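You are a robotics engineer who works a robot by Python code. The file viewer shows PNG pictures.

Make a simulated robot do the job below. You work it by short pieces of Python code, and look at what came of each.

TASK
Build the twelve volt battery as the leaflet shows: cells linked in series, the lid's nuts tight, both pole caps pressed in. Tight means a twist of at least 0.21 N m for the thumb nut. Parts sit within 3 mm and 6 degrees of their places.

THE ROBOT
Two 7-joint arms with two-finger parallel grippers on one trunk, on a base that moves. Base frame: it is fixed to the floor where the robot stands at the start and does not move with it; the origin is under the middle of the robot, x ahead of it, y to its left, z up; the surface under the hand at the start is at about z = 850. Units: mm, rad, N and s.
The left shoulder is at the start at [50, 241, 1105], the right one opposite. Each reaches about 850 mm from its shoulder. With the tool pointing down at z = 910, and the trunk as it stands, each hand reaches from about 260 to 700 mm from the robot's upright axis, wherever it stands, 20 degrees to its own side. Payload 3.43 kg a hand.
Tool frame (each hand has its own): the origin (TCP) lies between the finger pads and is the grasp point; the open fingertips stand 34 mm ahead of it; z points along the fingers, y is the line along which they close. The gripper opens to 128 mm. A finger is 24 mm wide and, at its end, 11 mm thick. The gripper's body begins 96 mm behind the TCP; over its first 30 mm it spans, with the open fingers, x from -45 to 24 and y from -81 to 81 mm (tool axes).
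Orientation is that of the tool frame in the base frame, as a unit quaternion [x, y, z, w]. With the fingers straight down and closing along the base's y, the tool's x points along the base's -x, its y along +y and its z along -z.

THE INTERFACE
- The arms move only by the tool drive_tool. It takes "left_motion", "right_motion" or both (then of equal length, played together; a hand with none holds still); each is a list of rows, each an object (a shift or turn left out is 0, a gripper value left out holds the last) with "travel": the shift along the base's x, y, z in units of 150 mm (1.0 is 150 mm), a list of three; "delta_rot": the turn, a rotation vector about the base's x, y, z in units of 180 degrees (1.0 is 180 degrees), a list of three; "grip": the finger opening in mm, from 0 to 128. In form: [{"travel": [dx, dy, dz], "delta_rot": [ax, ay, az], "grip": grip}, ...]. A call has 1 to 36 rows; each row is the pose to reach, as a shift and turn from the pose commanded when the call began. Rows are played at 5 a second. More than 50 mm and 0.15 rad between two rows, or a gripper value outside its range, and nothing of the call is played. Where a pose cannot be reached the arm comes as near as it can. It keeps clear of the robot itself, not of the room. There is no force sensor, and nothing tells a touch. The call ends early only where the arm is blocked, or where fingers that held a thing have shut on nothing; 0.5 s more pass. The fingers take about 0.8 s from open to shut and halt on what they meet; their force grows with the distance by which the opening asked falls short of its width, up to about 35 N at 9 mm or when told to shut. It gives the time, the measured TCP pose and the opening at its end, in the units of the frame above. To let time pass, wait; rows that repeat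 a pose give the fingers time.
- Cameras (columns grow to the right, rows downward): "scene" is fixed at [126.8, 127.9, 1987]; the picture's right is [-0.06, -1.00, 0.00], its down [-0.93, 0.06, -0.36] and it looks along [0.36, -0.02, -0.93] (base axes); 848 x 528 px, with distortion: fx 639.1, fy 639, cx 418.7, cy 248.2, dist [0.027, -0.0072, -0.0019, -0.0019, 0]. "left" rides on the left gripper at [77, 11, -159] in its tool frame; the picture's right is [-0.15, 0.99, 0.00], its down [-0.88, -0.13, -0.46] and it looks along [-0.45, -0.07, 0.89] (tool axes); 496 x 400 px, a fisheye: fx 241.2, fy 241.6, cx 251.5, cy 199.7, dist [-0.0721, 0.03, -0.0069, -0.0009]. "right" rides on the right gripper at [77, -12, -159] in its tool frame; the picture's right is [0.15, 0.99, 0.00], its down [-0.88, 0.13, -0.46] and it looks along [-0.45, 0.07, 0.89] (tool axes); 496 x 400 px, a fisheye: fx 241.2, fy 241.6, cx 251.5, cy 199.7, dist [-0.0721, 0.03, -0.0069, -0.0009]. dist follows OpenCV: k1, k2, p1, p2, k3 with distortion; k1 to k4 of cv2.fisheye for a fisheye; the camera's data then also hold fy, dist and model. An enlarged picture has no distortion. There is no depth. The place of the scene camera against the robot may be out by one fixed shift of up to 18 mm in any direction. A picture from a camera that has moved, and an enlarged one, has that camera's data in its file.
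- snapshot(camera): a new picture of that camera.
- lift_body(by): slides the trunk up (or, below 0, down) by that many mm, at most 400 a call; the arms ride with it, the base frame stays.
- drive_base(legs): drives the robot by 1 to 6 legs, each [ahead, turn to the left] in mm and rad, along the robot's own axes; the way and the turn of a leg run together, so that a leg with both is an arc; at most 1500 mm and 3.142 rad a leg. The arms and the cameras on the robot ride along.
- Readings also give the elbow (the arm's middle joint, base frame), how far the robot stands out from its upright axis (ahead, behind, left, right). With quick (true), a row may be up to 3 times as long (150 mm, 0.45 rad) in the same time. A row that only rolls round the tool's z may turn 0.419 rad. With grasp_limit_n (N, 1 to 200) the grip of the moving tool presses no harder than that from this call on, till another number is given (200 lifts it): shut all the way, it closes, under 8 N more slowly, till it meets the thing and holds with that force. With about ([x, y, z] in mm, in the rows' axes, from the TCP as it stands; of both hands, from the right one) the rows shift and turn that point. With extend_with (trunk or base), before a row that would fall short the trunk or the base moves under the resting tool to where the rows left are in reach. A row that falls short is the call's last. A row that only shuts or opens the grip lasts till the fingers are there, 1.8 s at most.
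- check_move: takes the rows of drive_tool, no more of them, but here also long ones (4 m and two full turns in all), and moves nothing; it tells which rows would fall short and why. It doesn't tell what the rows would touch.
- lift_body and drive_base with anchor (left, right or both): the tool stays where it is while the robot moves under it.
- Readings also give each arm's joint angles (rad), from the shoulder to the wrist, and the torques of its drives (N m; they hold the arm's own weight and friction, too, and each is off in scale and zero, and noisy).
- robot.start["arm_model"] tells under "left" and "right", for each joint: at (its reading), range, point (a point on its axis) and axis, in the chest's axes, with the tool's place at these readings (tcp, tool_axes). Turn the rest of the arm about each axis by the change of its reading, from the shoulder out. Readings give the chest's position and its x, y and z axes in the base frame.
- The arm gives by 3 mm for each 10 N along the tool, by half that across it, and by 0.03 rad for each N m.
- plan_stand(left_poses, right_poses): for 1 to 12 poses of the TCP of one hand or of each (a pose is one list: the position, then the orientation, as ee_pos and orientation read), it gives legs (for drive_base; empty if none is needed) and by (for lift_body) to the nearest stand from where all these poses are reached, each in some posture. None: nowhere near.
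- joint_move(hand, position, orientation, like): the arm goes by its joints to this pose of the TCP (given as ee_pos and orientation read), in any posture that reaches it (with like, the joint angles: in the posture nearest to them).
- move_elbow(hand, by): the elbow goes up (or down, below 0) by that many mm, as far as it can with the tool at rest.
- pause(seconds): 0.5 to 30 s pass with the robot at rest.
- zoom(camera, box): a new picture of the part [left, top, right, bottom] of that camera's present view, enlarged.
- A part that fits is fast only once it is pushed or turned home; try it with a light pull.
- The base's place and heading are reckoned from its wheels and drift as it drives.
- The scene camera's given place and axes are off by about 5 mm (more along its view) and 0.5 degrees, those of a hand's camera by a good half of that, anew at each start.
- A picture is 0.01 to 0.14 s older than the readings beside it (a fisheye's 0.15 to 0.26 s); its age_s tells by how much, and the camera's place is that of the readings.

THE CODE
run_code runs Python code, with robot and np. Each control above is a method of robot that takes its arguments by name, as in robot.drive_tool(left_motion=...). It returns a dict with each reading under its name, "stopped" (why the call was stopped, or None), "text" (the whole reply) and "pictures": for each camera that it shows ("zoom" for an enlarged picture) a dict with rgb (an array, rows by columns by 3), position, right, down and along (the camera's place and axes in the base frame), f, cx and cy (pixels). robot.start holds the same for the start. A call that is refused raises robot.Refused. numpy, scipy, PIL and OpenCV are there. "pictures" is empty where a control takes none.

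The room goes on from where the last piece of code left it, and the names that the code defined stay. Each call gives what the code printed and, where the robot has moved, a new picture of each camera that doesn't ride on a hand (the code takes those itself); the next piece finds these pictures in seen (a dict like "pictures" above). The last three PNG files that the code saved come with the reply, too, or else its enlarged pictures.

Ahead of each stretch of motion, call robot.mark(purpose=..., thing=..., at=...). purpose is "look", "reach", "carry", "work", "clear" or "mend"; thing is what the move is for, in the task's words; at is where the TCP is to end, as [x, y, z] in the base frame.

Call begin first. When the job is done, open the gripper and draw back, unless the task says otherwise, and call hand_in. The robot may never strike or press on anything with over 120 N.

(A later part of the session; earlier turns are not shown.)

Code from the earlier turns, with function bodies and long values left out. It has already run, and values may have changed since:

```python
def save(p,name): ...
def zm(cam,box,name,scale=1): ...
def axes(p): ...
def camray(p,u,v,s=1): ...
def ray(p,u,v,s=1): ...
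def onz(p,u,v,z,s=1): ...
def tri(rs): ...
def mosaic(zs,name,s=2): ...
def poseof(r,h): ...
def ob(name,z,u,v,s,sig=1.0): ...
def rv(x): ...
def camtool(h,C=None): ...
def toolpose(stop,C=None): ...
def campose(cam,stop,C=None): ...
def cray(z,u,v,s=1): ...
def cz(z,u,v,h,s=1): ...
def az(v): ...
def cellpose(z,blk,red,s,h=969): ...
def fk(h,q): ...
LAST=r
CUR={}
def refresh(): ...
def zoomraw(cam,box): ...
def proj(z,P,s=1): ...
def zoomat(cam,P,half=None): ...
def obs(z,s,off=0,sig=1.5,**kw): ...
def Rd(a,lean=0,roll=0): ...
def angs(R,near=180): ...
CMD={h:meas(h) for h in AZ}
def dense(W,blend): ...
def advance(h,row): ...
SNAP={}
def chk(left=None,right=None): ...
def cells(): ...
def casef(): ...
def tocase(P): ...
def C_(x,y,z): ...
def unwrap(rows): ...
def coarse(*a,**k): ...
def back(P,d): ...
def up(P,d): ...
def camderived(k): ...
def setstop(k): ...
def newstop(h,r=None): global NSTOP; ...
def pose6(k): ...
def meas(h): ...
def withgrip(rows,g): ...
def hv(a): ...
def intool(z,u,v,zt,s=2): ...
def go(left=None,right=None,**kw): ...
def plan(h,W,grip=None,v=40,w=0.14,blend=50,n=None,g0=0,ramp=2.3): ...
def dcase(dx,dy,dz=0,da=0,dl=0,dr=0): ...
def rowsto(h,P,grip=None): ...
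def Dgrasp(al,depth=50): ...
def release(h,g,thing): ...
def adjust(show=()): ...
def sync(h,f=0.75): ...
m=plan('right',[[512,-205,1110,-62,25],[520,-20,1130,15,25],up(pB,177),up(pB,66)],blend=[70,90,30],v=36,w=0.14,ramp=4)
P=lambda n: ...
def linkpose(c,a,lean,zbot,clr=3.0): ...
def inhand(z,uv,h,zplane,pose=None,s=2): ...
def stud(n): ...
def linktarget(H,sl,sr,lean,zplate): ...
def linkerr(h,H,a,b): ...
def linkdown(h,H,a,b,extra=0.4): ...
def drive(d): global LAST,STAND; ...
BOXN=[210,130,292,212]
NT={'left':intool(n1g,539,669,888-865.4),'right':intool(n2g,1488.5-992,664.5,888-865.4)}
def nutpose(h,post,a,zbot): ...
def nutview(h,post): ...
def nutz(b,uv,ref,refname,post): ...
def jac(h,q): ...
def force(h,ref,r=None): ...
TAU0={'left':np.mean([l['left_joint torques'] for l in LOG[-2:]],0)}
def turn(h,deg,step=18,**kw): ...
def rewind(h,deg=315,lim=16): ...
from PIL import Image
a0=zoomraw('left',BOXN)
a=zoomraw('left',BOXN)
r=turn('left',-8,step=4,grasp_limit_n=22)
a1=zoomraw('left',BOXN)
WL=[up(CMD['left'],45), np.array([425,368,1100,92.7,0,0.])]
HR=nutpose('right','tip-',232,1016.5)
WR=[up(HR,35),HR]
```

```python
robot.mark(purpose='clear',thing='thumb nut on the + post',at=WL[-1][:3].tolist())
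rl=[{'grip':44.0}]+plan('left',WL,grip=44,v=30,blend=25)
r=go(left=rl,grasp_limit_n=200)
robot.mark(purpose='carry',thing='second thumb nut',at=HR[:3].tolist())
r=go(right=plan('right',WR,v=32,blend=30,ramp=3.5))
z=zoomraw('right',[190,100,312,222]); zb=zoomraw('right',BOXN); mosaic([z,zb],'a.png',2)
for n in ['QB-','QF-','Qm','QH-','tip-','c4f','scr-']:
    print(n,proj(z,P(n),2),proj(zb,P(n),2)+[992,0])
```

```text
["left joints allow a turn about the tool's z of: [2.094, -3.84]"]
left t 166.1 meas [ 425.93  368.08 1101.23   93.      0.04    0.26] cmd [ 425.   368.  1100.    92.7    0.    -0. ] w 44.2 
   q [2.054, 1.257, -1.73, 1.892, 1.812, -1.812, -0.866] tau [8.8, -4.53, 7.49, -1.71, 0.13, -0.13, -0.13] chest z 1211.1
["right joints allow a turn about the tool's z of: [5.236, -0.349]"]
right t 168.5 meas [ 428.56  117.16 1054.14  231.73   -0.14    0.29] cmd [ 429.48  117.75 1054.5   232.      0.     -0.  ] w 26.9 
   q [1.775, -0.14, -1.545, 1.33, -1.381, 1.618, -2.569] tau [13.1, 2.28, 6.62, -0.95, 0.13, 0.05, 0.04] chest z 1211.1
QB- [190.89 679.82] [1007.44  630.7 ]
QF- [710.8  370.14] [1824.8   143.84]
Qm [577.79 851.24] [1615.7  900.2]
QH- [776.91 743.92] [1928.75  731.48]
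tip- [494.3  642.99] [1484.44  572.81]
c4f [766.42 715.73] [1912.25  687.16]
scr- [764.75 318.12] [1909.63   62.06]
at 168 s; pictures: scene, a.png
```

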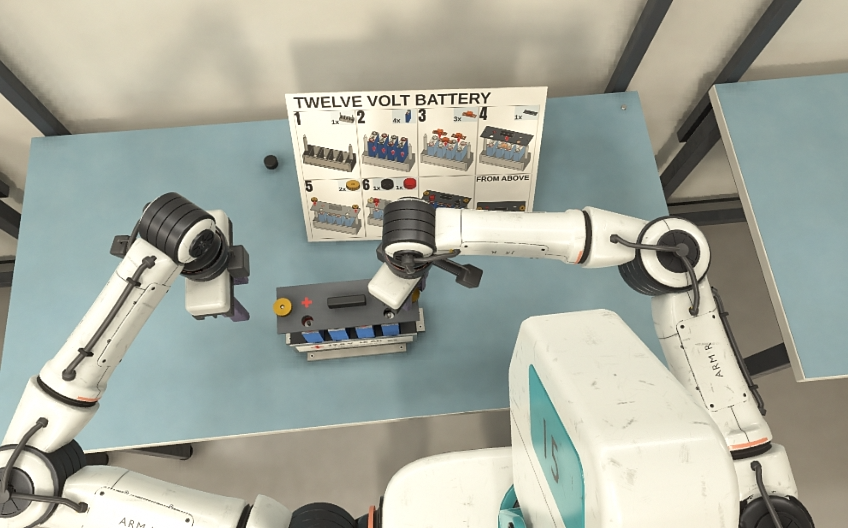

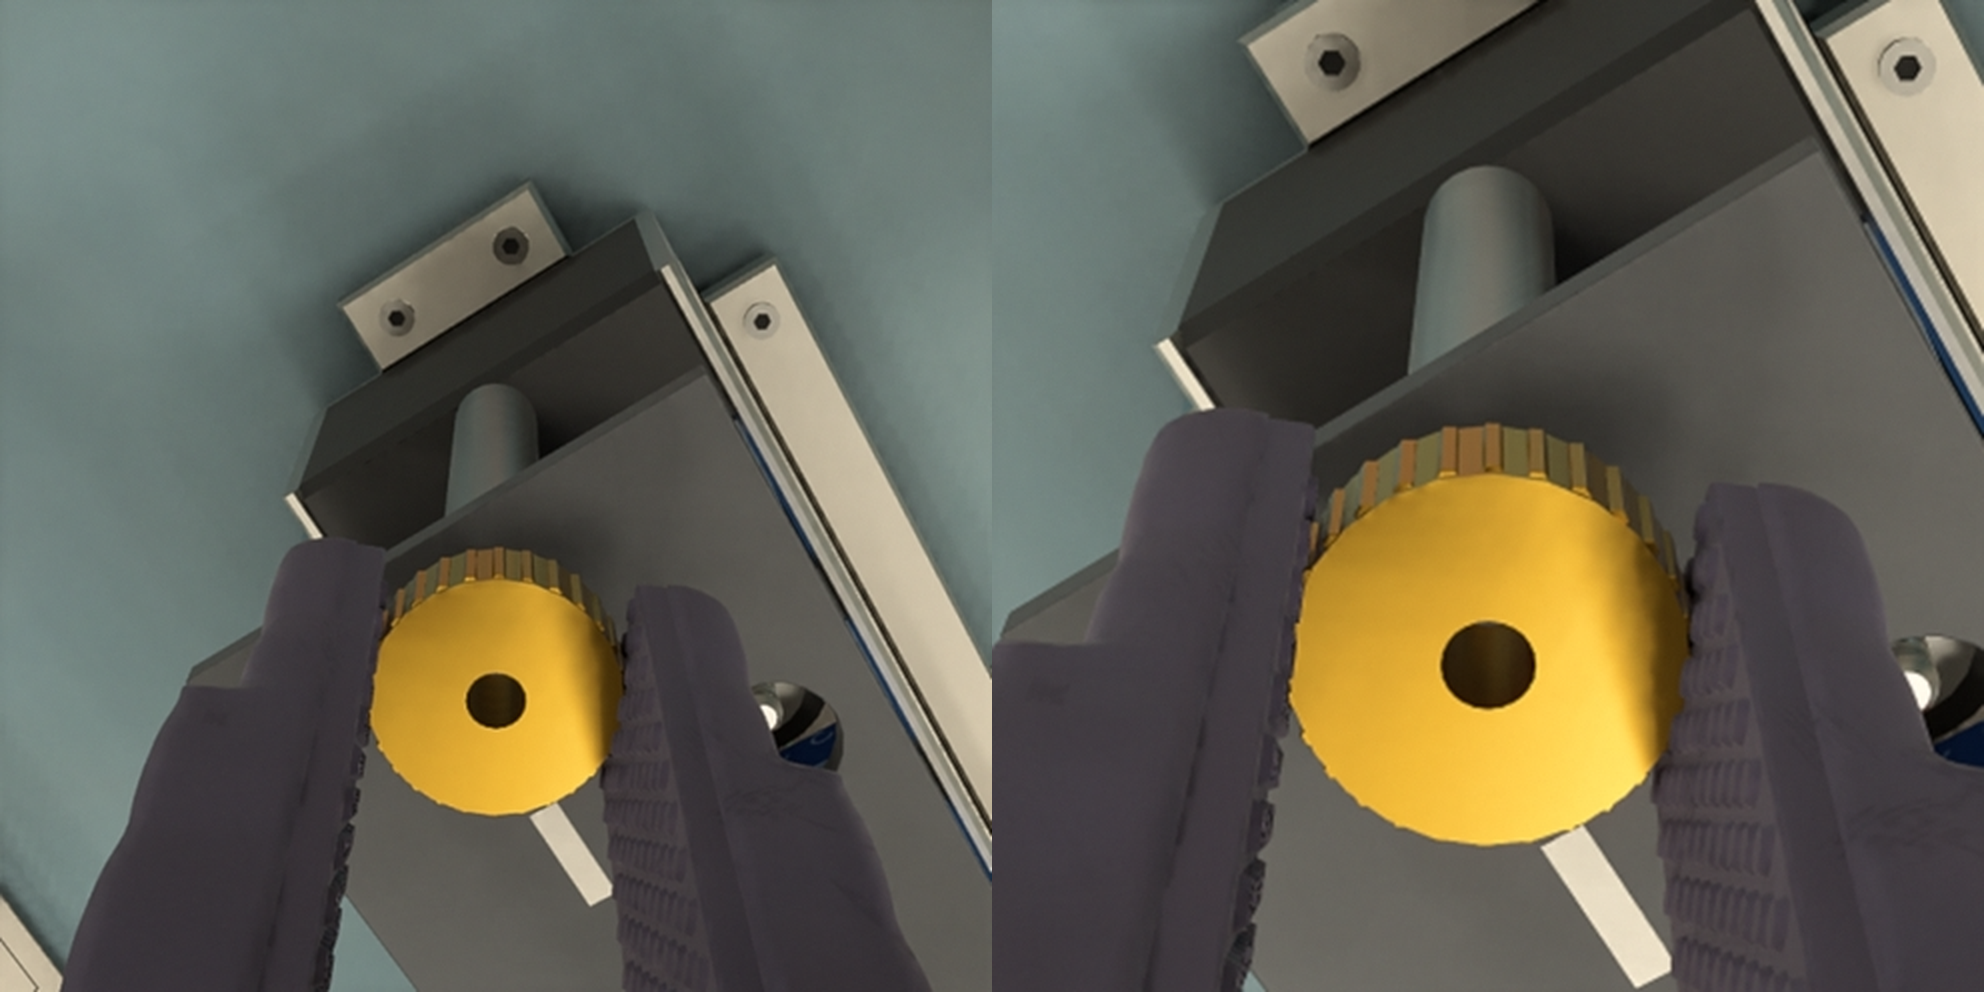

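```python
def settle(hs=('left','right')):
    global LAST
    r=robot.pause(seconds=0.5); LAST=r
    for h in hs:
        SNAP[h]=newstop(h,r); print(h,meas(h),CMD[h],r[h+'_joint torques'],r[h+'_gripper_width'])
    return r
tq0=np.array(LAST['right_joint torques'])
r=settle(('right',)); TAU0['right']=(tq0+np.array(r['right_joint torques']))/2
z=zoomraw('right',[190,100,312,222]); zb=zoomraw('right',BOXN); mosaic([z,zb],'a.png',2)
for n in ['QB-','QF-','Qm','QH-','tip-','c4f','scr-','s1','s2','s3','s4','s5','s6']:
    print(n,proj(z,P(n),2),proj(zb,P(n),2)+[992,0])
s=zoomraw('scene',[380,275,444,315]); Image.fromarray(s['rgb']).save('b.png')
```

```text
right [ 428.54  117.09 1054.13  231.72   -0.13    0.28] [ 429.48  117.75 1054.5   232.      0.     -0.  ] [13.74, 2.44, 6.61, -1.0, 0.09, 0.03, 0.0] 26.9
QB- [191.09 680.55] [1007.75  631.85]
QF- [710.86 370.82] [1824.91  144.92]
Qm [577.97 851.84] [1615.99  901.14]
QH- [777.05 744.49] [1928.96  732.37]
tip- [494.47 643.68] [1484.71  573.88]
c4f [766.54 716.29] [1912.44  688.03]
scr- [764.69 318.64] [1909.53   62.88]
s1 [1011.27 1094.43] [2297.18 1282.53]
s2 [ 913.44 1138.99] [2143.39 1352.58]
s3 [513.29 243.47] [1514.29  -55.3 ]
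s4 [398.99 315.37] [1334.6    57.74]
s5 [ 717.64 1092.33] [1835.56 1279.23]
s6 [355.71 558.62] [1266.56  440.17]
at 169 s; pictures: scene, a.png, b.png
```

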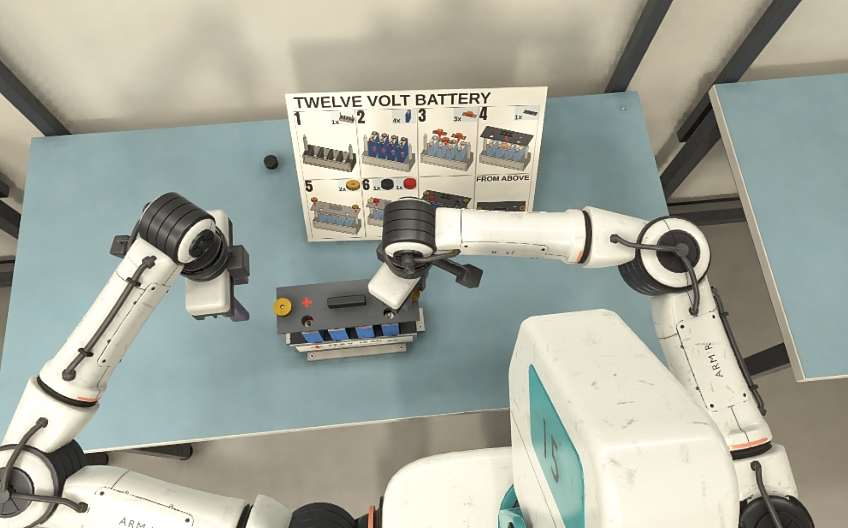

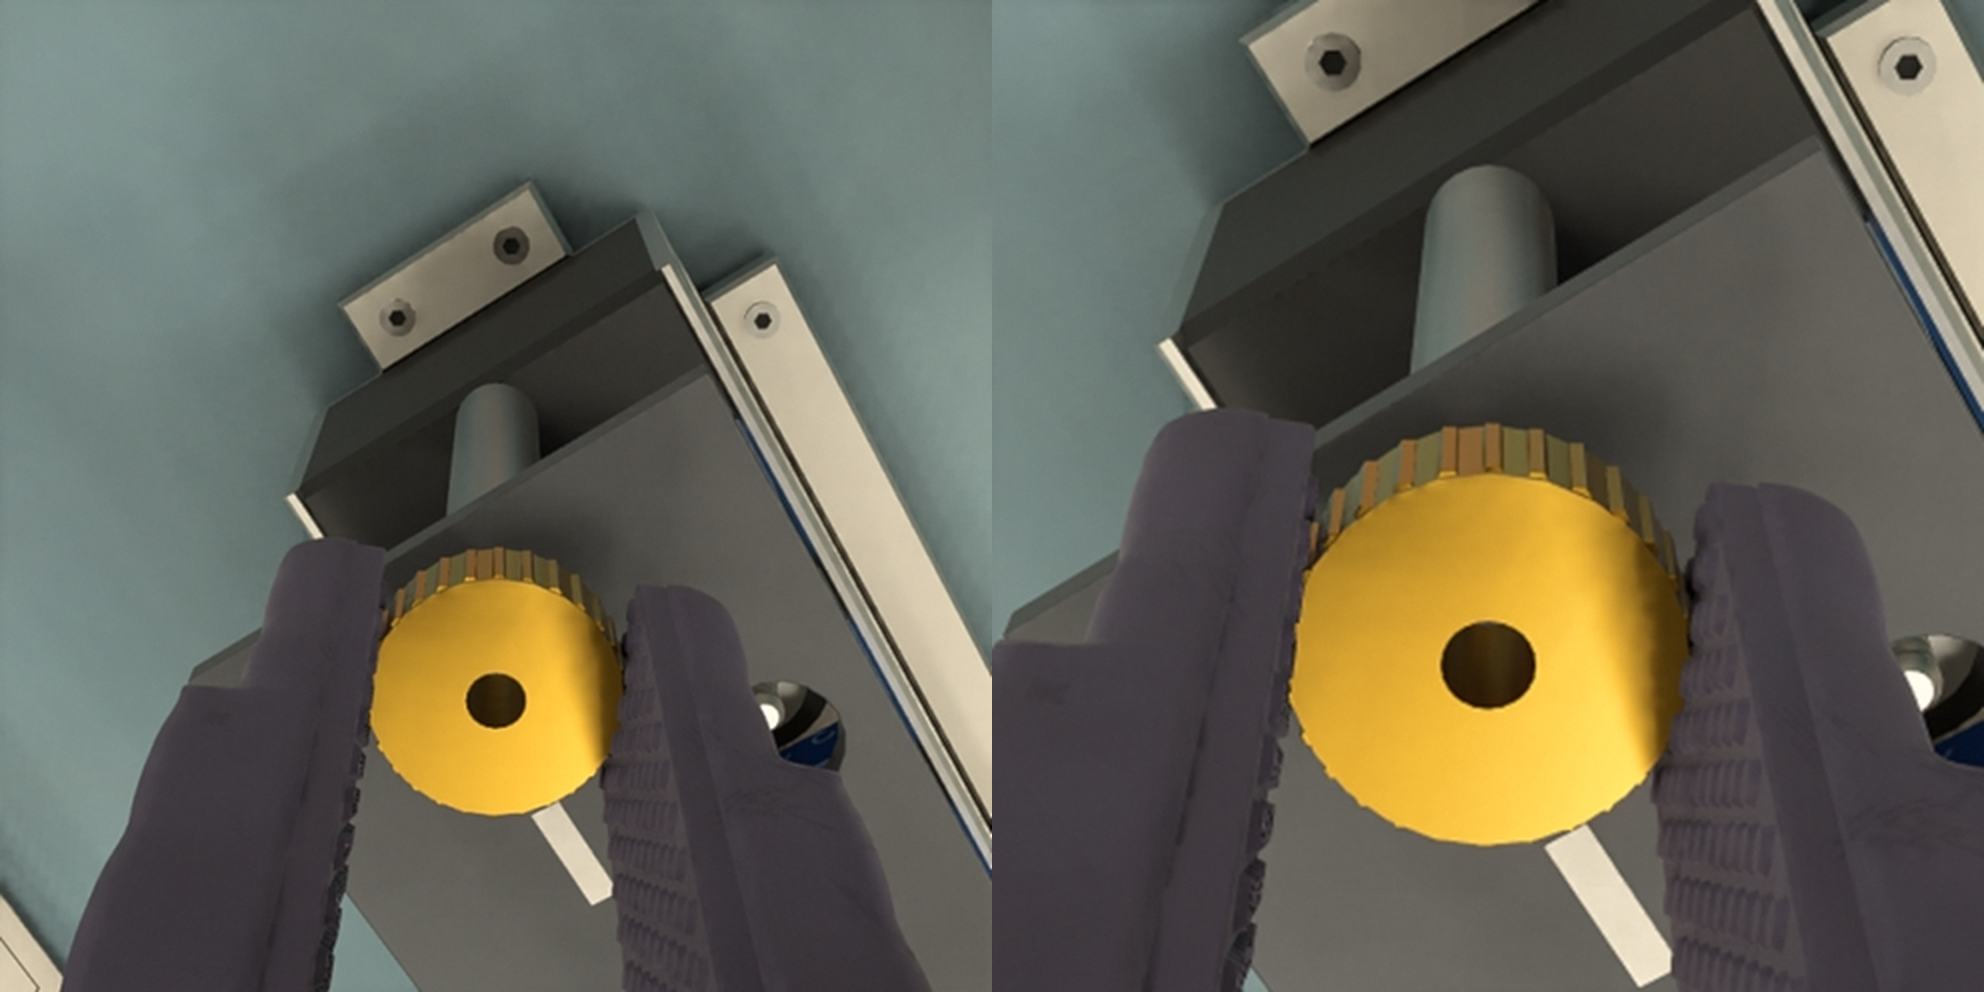

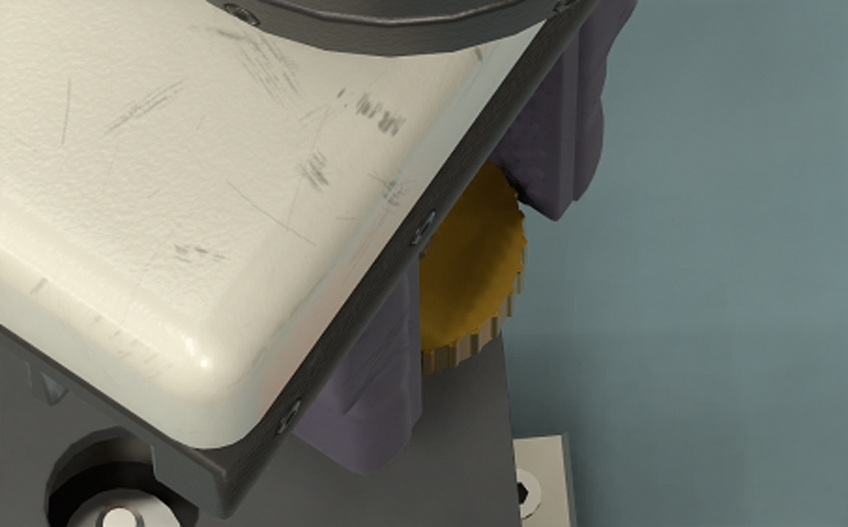

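```python
obs(z,2,0,1.5,scr_m=(763,321),s3=(511,246),s4=(398,317),QF_m=(709,374),QB_m=(189,683),Qm=(576,854))
obs(zb,2,992,2.0,scr_m=(1908.5,66.5),s4=(1333,62),QF_m=(1822,151),Qm=(1613,905.5))
adjust(['tip-','QF-','Qm'])
print(meas('right'),CMD['right'])
p,R=toolpose(CUR['right'])
nt=intool(zb,1488.5-992,664.5,22.6); print(nt,NT['right'])
nb=p+R@(nt+[0,0,15]); print('nut bottom',nb,'tip',P('tip-'),'d',P('tip-')-nb)
```

```text
cost 146.11066408678832 1093 548
camscene [13.42  3.23 -5.48 -2.3   8.3   4.39] +- [0.84 0.87 0.85 0.79 0.73 0.54]
camleft [-0.58 -1.93  2.48  2.17 -1.    7.43] +- [0.32 0.28 0.59 1.03 0.84 0.75]
camright [-0.57  0.63  3.45 -1.73  0.02  0.03] +- [0.29 0.27 0.58 0.89 0.83 0.78]
stopright137 [-0.26 -0.13 -0.06 -0.16  0.17  0.1 ] +- [0.4  0.42 0.53 1.21 1.2  1.36]
PQF- [392.9  105.   999.81] +- [0.27 0.27 0.67]
PQm [ 437.41  153.48 1000.16] +- [0.29 0.3  0.77]
Ptip- [ 429.71  117.93 1012.06] +- [0.22 0.23 0.56]
big cF+ scene None [ 0.05 -3.15]
big cF+ left left3 [-1.   -2.58]
big tip- right right28 [-2.94  0.41]
big sh- right right28 [-2.93  1.23]
[ 428.18  116.91 1054.04  231.74   -0.11    0.28] [ 429.48  117.75 1054.5   232.      0.     -0.  ]
[-0.26 -0.01 22.6 ] [-0.29 -0.07 22.6 ]
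nut bottom [ 428.54  117.05 1016.44] tip [ 429.71  117.93 1012.06] d [ 1.17  0.88 -4.38]
at 169 s; pictures: none, as the robot has not moved
```

```python
m=robot.start['arm_model']['right']; print([ (j['range']) for j in (m['joints'] if isinstance(m,dict) and 'joints' in m else m)] if True else '')
sync('right',0.85)
NT['right']=np.array([-0.27,-0.04,22.6])
A0=246
W=[nutpose('right','tip-',238,1014.5),nutpose('right','tip-',A0,1012.5),nutpose('right','tip-',A0,1010),nutpose('right','tip-',A0,1007),nutpose('right','tip-',A0,1004),nutpose('right','tip-',A0,1002),nutpose('right','tip-',A0,1000.4)]
rows=rowsto('right',W); chk(right=rows)
robot.mark(purpose='carry',thing='second thumb nut',at=W[-1][:3].tolist())
r=go(right=rows); print(force('right',TAU0['right']))
zb2=zoomraw('right',BOXN); mosaic([zb,zb2],'a.png',2)
```

```text
Traceback (most recent call last):
  File "code85", line 1, in <module>
    m=robot.start['arm_model']['right']; print([ (j['range']) for j in (m['joints'] if isinstance(m,dict) and 'joints' in m else m)] if True else '')
                                                  ~^^^^^^^^^
TypeError: string indices must be integers, not 'str'
at 169 s; pictures: none, as the robot has not moved
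```

```python
print(m.get('range'))
sync('right',0.85)
NT['right']=np.array([-0.27,-0.04,22.6])
A0=246
W=[nutpose('right','tip-',238,1014.5),nutpose('right','tip-',A0,1012.5),nutpose('right','tip-',A0,1010),nutpose('right','tip-',A0,1007),nutpose('right','tip-',A0,1004),nutpose('right','tip-',A0,1002),nutpose('right','tip-',A0,1000.4)]
rows=rowsto('right',W); chk(right=rows); print(W[-1])
```

```text
[[-1.15192, 2.96706], [-0.40143, 2.56563], [-2.56563, 2.56563], [0.03491, 2.51327], [-2.86234, 2.86234], [-2.00713, 2.00713], [-3.00197, 3.00197]]
sync right [-1.3  -0.84 -0.46 -0.26 -0.11  0.28]
7 every row is in reach
[ 429.56  117.7  1038.4   246.      0.      0.  ]
at 169 s; pictures: scene
```

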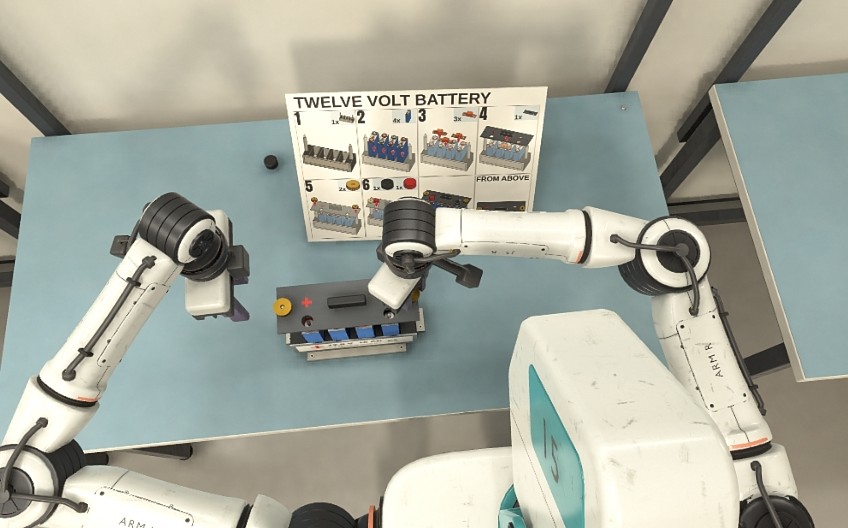

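```python
robot.mark(purpose='carry',thing='second thumb nut',at=W[-1][:3].tolist())
r=go(right=rows); print(force('right',TAU0['right']))
zb2=zoomraw('right',BOXN); mosaic([zb,zb2],'a.png',2)
print(proj(zb2,P('tip-'),2)+[992,0],proj(zb2,P('QF-'),2)+[992,0])
```

```text
["right joints allow a turn about the tool's z of: [5.76, -0.175]"]
right t 170.4 meas [ 429.11  118.21 1041.46  245.99    0.02   -0.05] cmd [ 429.56  117.7  1038.4   246.      0.     -0.  ] w 26.9 
   q [1.751, -0.141, -1.564, 1.323, -1.393, 1.597, -2.826] tau [10.27, 1.22, 4.58, -0.29, -0.02, -0.16, 0.1] chest z 1213.2
(array([-0.2 , -0.94,  8.19]), np.float64(0.08))
[1479.83  621.96] [1924.06  267.71]
at 170 s; pictures: scene, a.png
```

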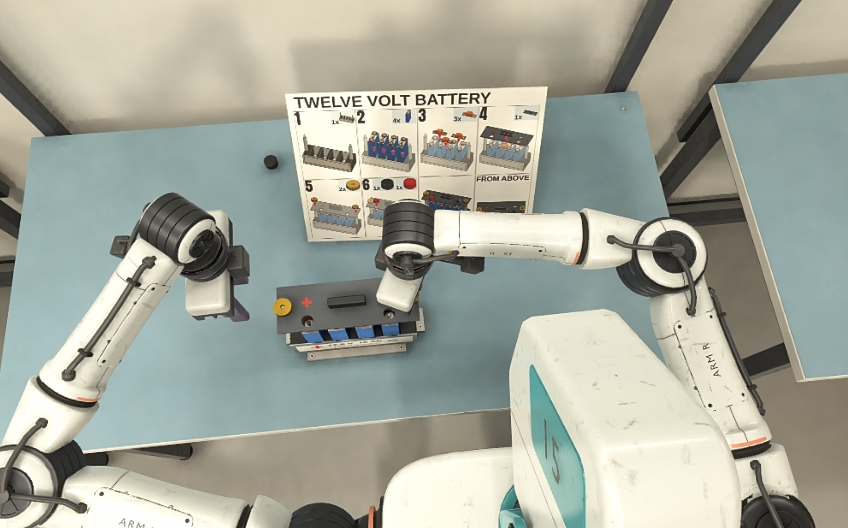

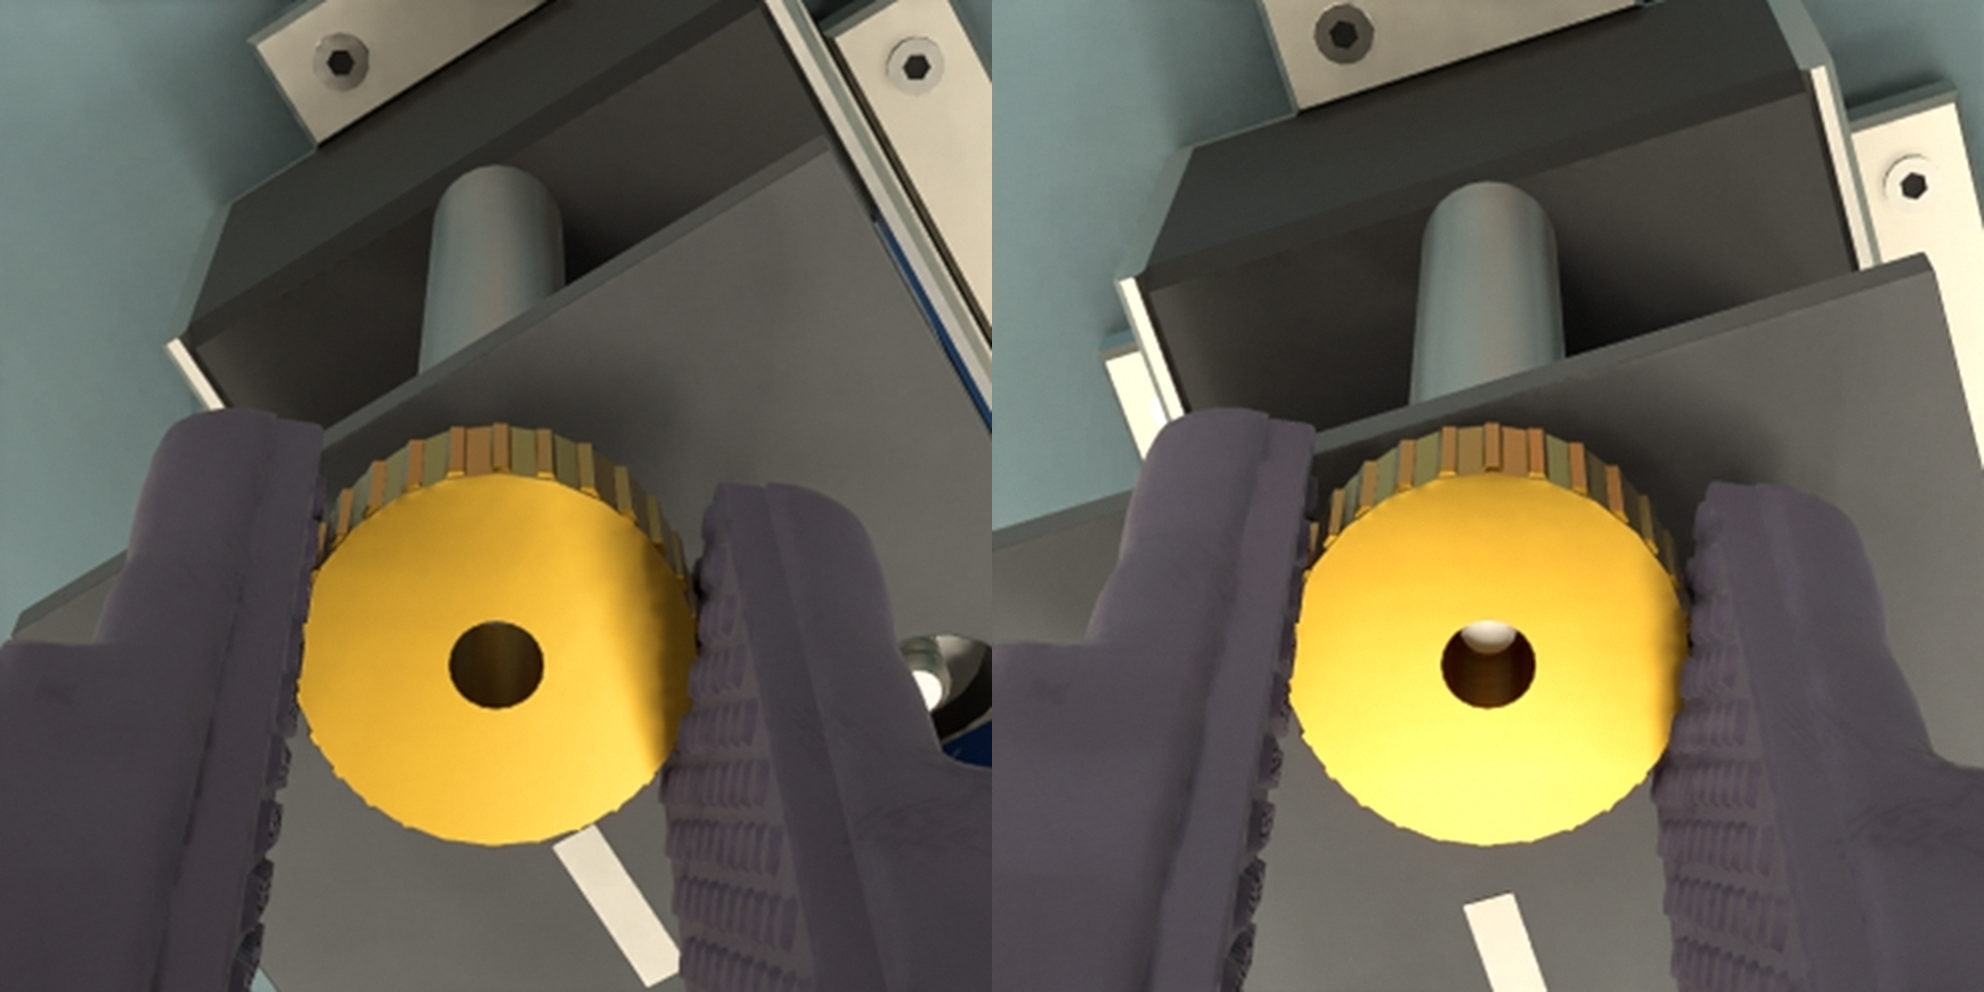

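```python
robot.mark(purpose='work',thing='thumb nut on the - post',at=CMD['right'][:3].tolist())
r=turn('right',-315)
zb3=zoomraw('right',BOXN); mosaic([zb2,zb3],'a.png',2)
```

```text
["right joints allow a turn about the tool's z of: [0.175, -5.585]"]
right t 174.4 meas [ 430.4   118.27 1040.44  -68.77   -0.15   -0.13] cmd [ 429.56  117.7  1038.4   -69.      0.     -0.  ] w 26.8 
   q [2.142, -0.229, -2.025, 1.325, -0.84, 1.229, 2.485] tau [11.38, 3.57, 3.56, -3.13, 0.05, -0.06, 0.07] chest z 1210.3
   F,dtau7 (array([-3.  ,  0.44,  3.9 ]), np.float64(0.05))
at 174 s; pictures: scene, a.png
```

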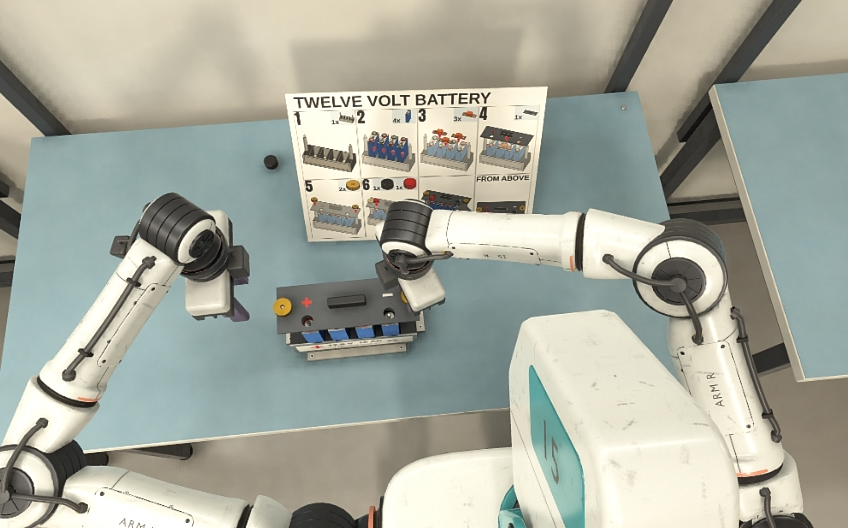

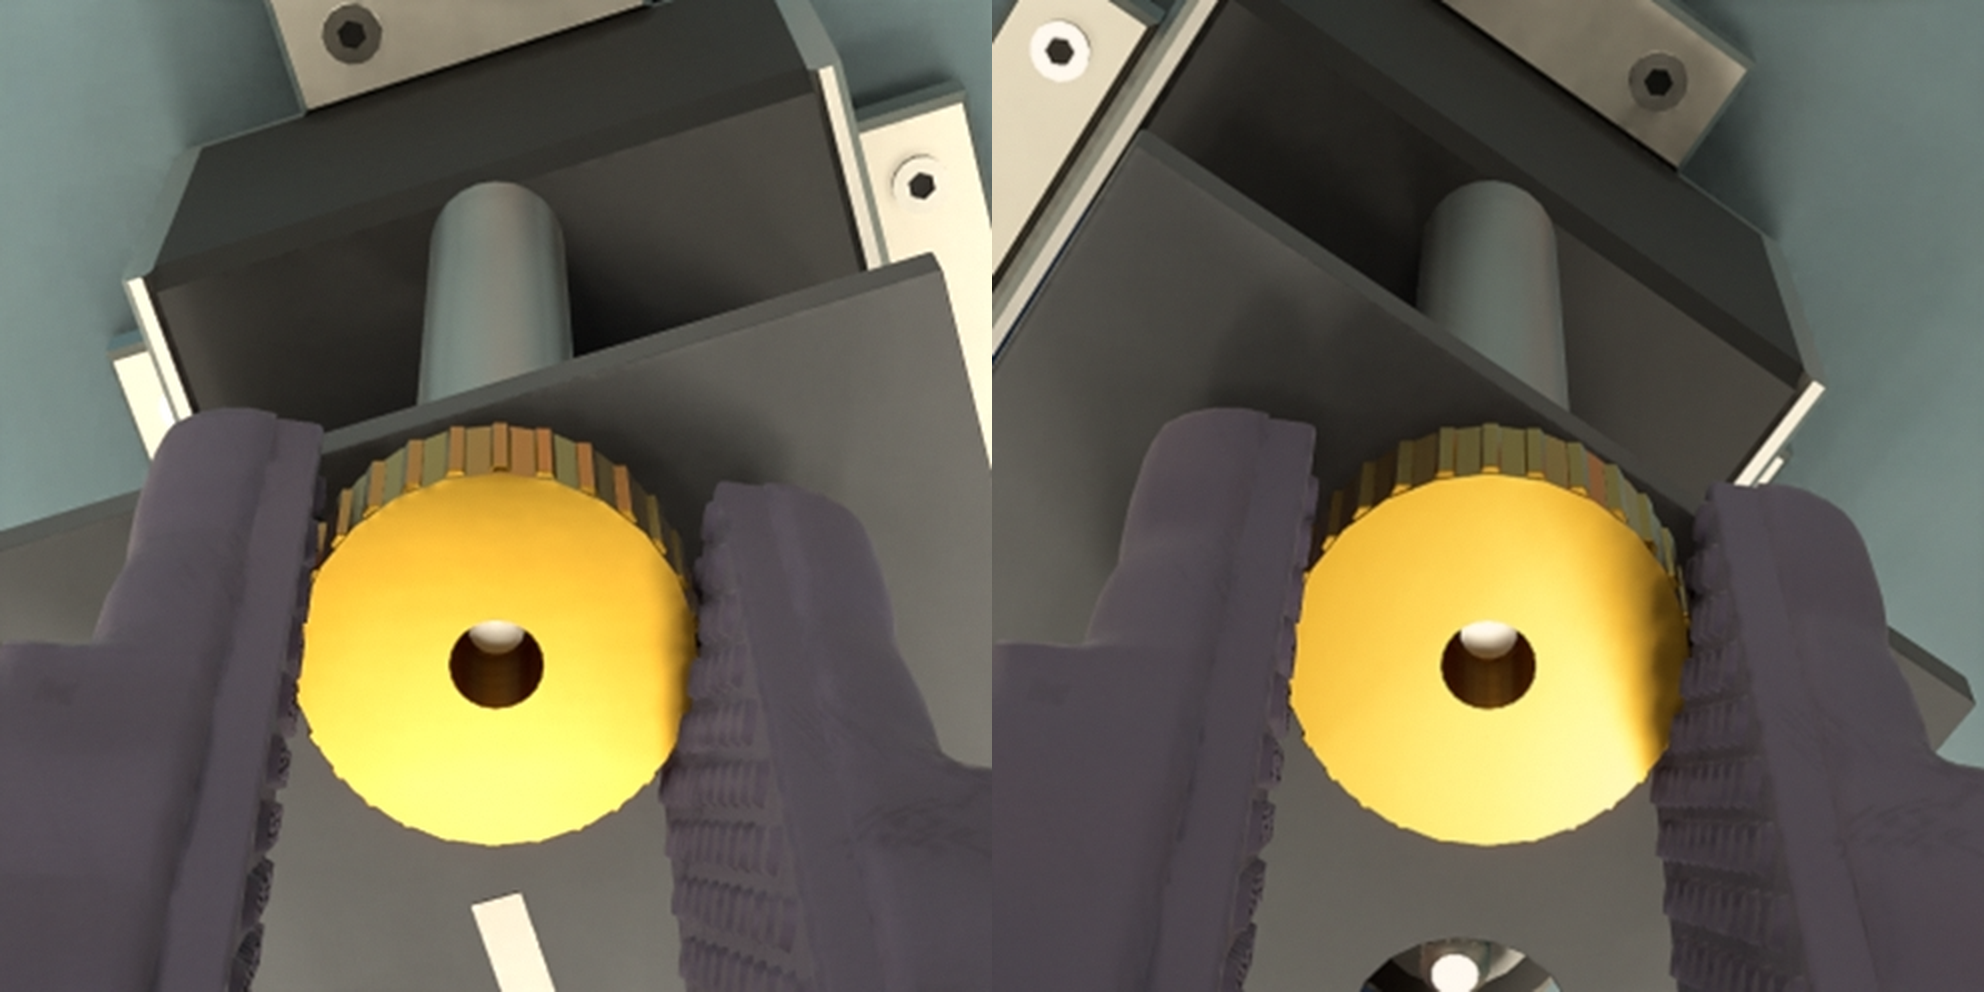

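```python
r=rewind('right')
zb2=zoomraw('right',BOXN)
if not r['stopped'] and 24<r['right_gripper_width']<29:
    r=turn('right',-315)
zb3=zoomraw('right',BOXN); mosaic([zb2,zb3],'a.png',2)
```

```text
["right joints allow a turn about the tool's z of: [5.934, -0.175]"]
right t 179.6 meas [ 429.92  118.36 1038.76  246.37   -0.15   -0.28] cmd [ 429.56  117.7  1038.4   246.      0.     -0.  ] w 27.2 
   q [1.737, -0.136, -1.557, 1.326, -1.405, 1.597, -2.831] tau [13.64, 3.43, 6.14, -1.08, -0.36, 0.49, 0.01] chest z 1212.8
   F,dtau7 (array([-1.48,  2.04, -0.06]), np.float64(-0.01))
["right joints allow a turn about the tool's z of: [0.349, -5.585]"]
right t 183.6 meas [ 430.41  119.03 1037.95  -68.97   -0.11   -0.38] cmd [ 429.56  117.7  1038.4   -69.      0.     -0.  ] w 26.9 
   q [2.135, -0.23, -2.025, 1.323, -0.843, 1.227, 2.492] tau [13.97, 5.66, 4.32, -4.02, -0.18, 0.8, 0.1] chest z 1212.4
   F,dtau7 (array([-2.74,  4.1 , -3.9 ]), np.float64(0.08))
at 184 s; pictures: scene, a.png
```

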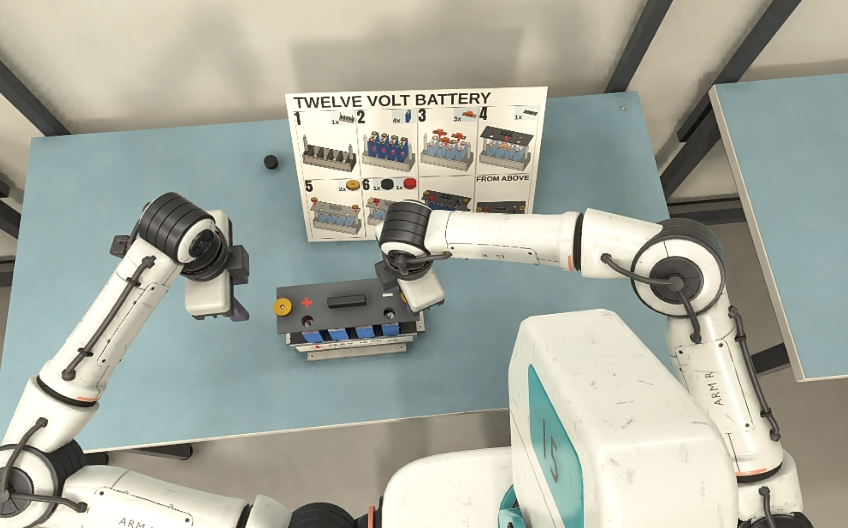

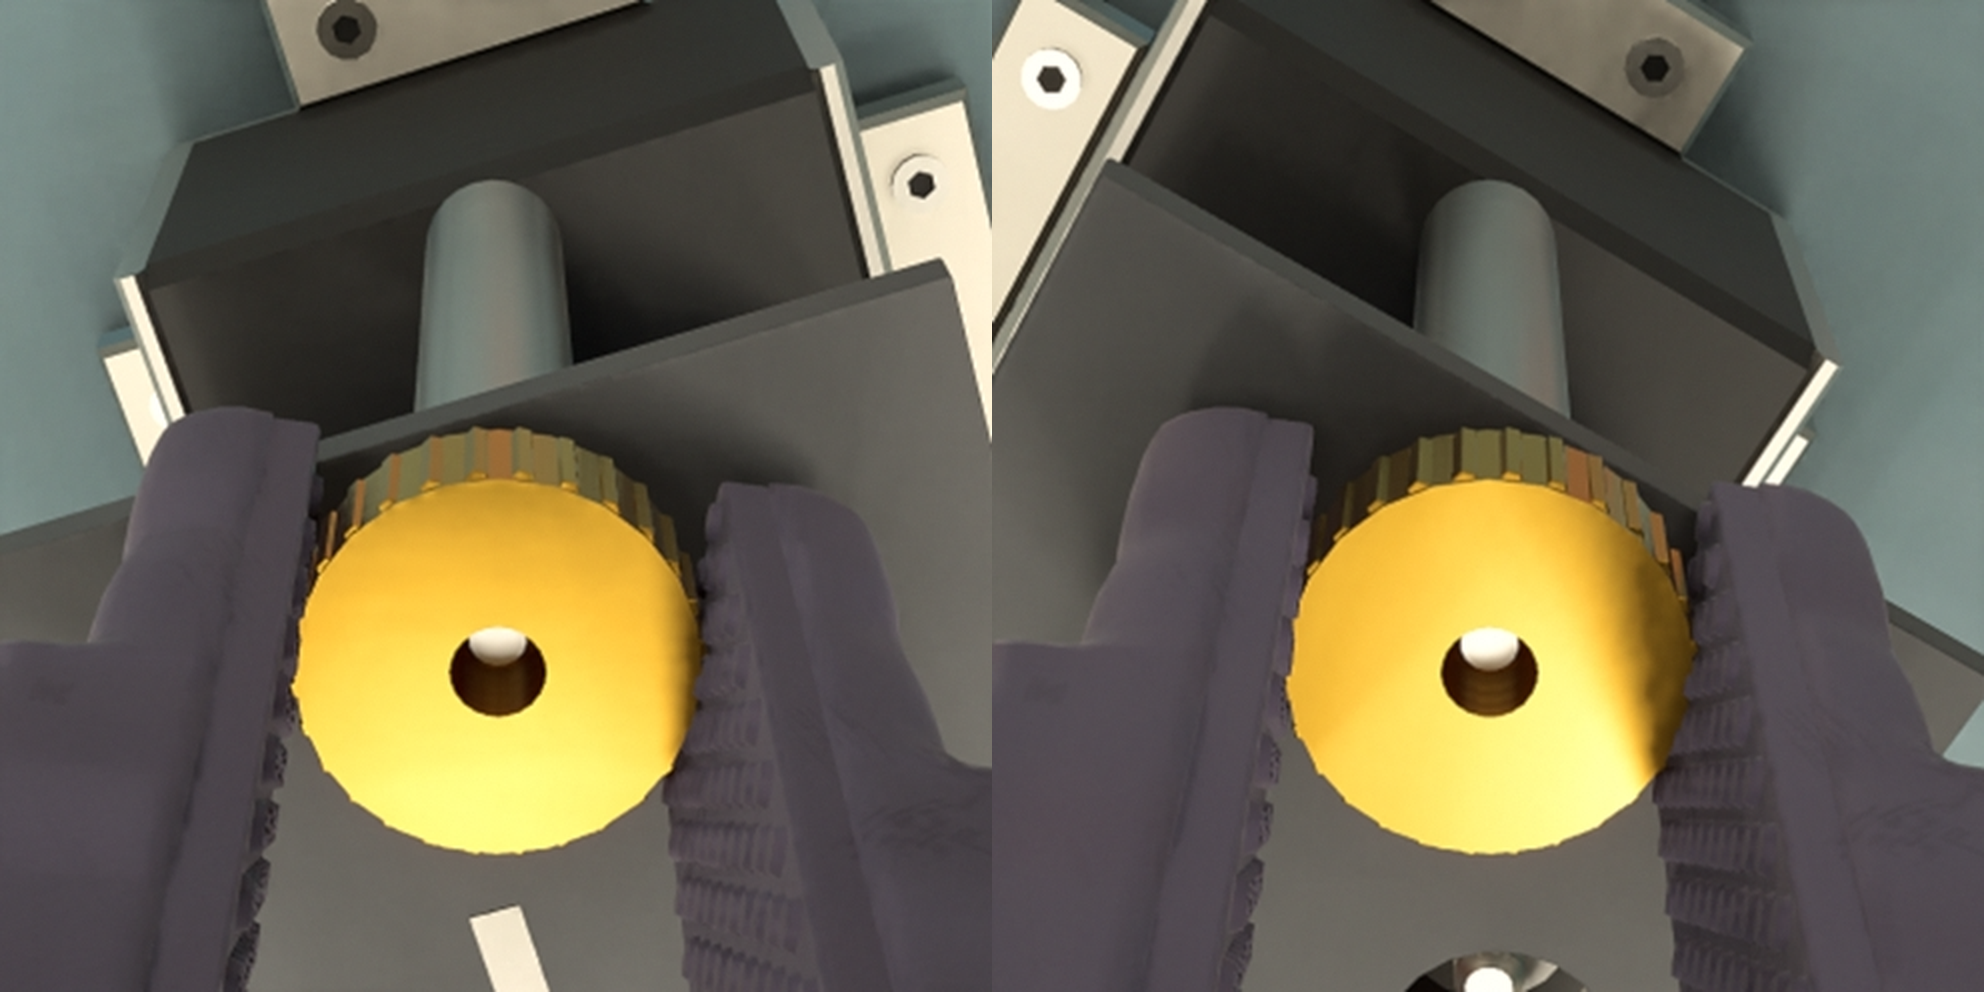

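```python
pics=[]
for k in range(2):
    r=rewind('right')
    if r['stopped'] or not 24<r['right_gripper_width']<29: break
    r=turn('right',-315)
    pics.append(zoomraw('right',BOXN))
    if r['stopped'] or r['right_joint torques'][6]>0.2: break
mosaic(pics,'a.png',2)
```

```text
["right joints allow a turn about the tool's z of: [5.934, -0.175]"]
right t 188.9 meas [ 429.67  118.6  1038.58  245.93    0.11   -0.41] cmd [ 429.56  117.7  1038.4   246.      0.     -0.  ] w 27.2 
   q [1.728, -0.14, -1.548, 1.323, -1.414, 1.609, -2.824] tau [13.64, 1.73, 6.7, -0.69, 0.0, 0.07, 0.1] chest z 1212.9
   F,dtau7 (array([-0.04,  0.02, -0.2 ]), np.float64(0.08))
["right joints allow a turn about the tool's z of: [0.349, -5.585]"]
right t 193.9 meas [ 430.07  117.5  1037.63  -69.07   -0.02   -0.28] cmd [ 429.56  117.7  1038.4   -69.      0.     -0.  ] w 27.0 
   q [2.119, -0.223, -2.007, 1.321, -0.867, 1.243, 2.505] tau [14.68, 6.15, 6.06, -4.0, 0.02, 0.04, 0.01] chest z 1212.4
   F,dtau7 (array([-2.47,  0.82, -5.6 ]), np.float64(-0.01))
["right joints allow a turn about the tool's z of: [5.934, -0.175]"]
right t 199.3 meas [ 429.66  117.41 1039.    246.13   -0.13   -0.38] cmd [ 429.56  117.7  1038.4   246.      0.     -0.  ] w 27.1 
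   q [1.738, -0.134, -1.555, 1.328, -1.401, 1.6, -2.827] tau [13.41, 2.2, 6.72, -1.64, -0.44, 0.03, -0.01] chest z 1210.6
   F,dtau7 (array([-1.99, -0.03, -0.1 ]), np.float64(-0.03))
["right joints allow a turn about the tool's z of: [0.524, -5.585]"]
right t 203.4 meas [ 428.82  118.83 1038.7   -68.97   -0.18   -0.16] cmd [ 429.56  117.7  1038.4   -69.      0.     -0.  ] w 25.4 
   q [2.114, -0.22, -1.997, 1.321, -0.88, 1.246, 2.508] tau [14.83, 6.12, 3.48, -4.22, -0.84, 1.06, 0.13] chest z 1211.7
   F,dtau7 (array([-4.89,  5.79, -3.62]), np.float64(0.11))
at 203 s; pictures: scene, a.png
```

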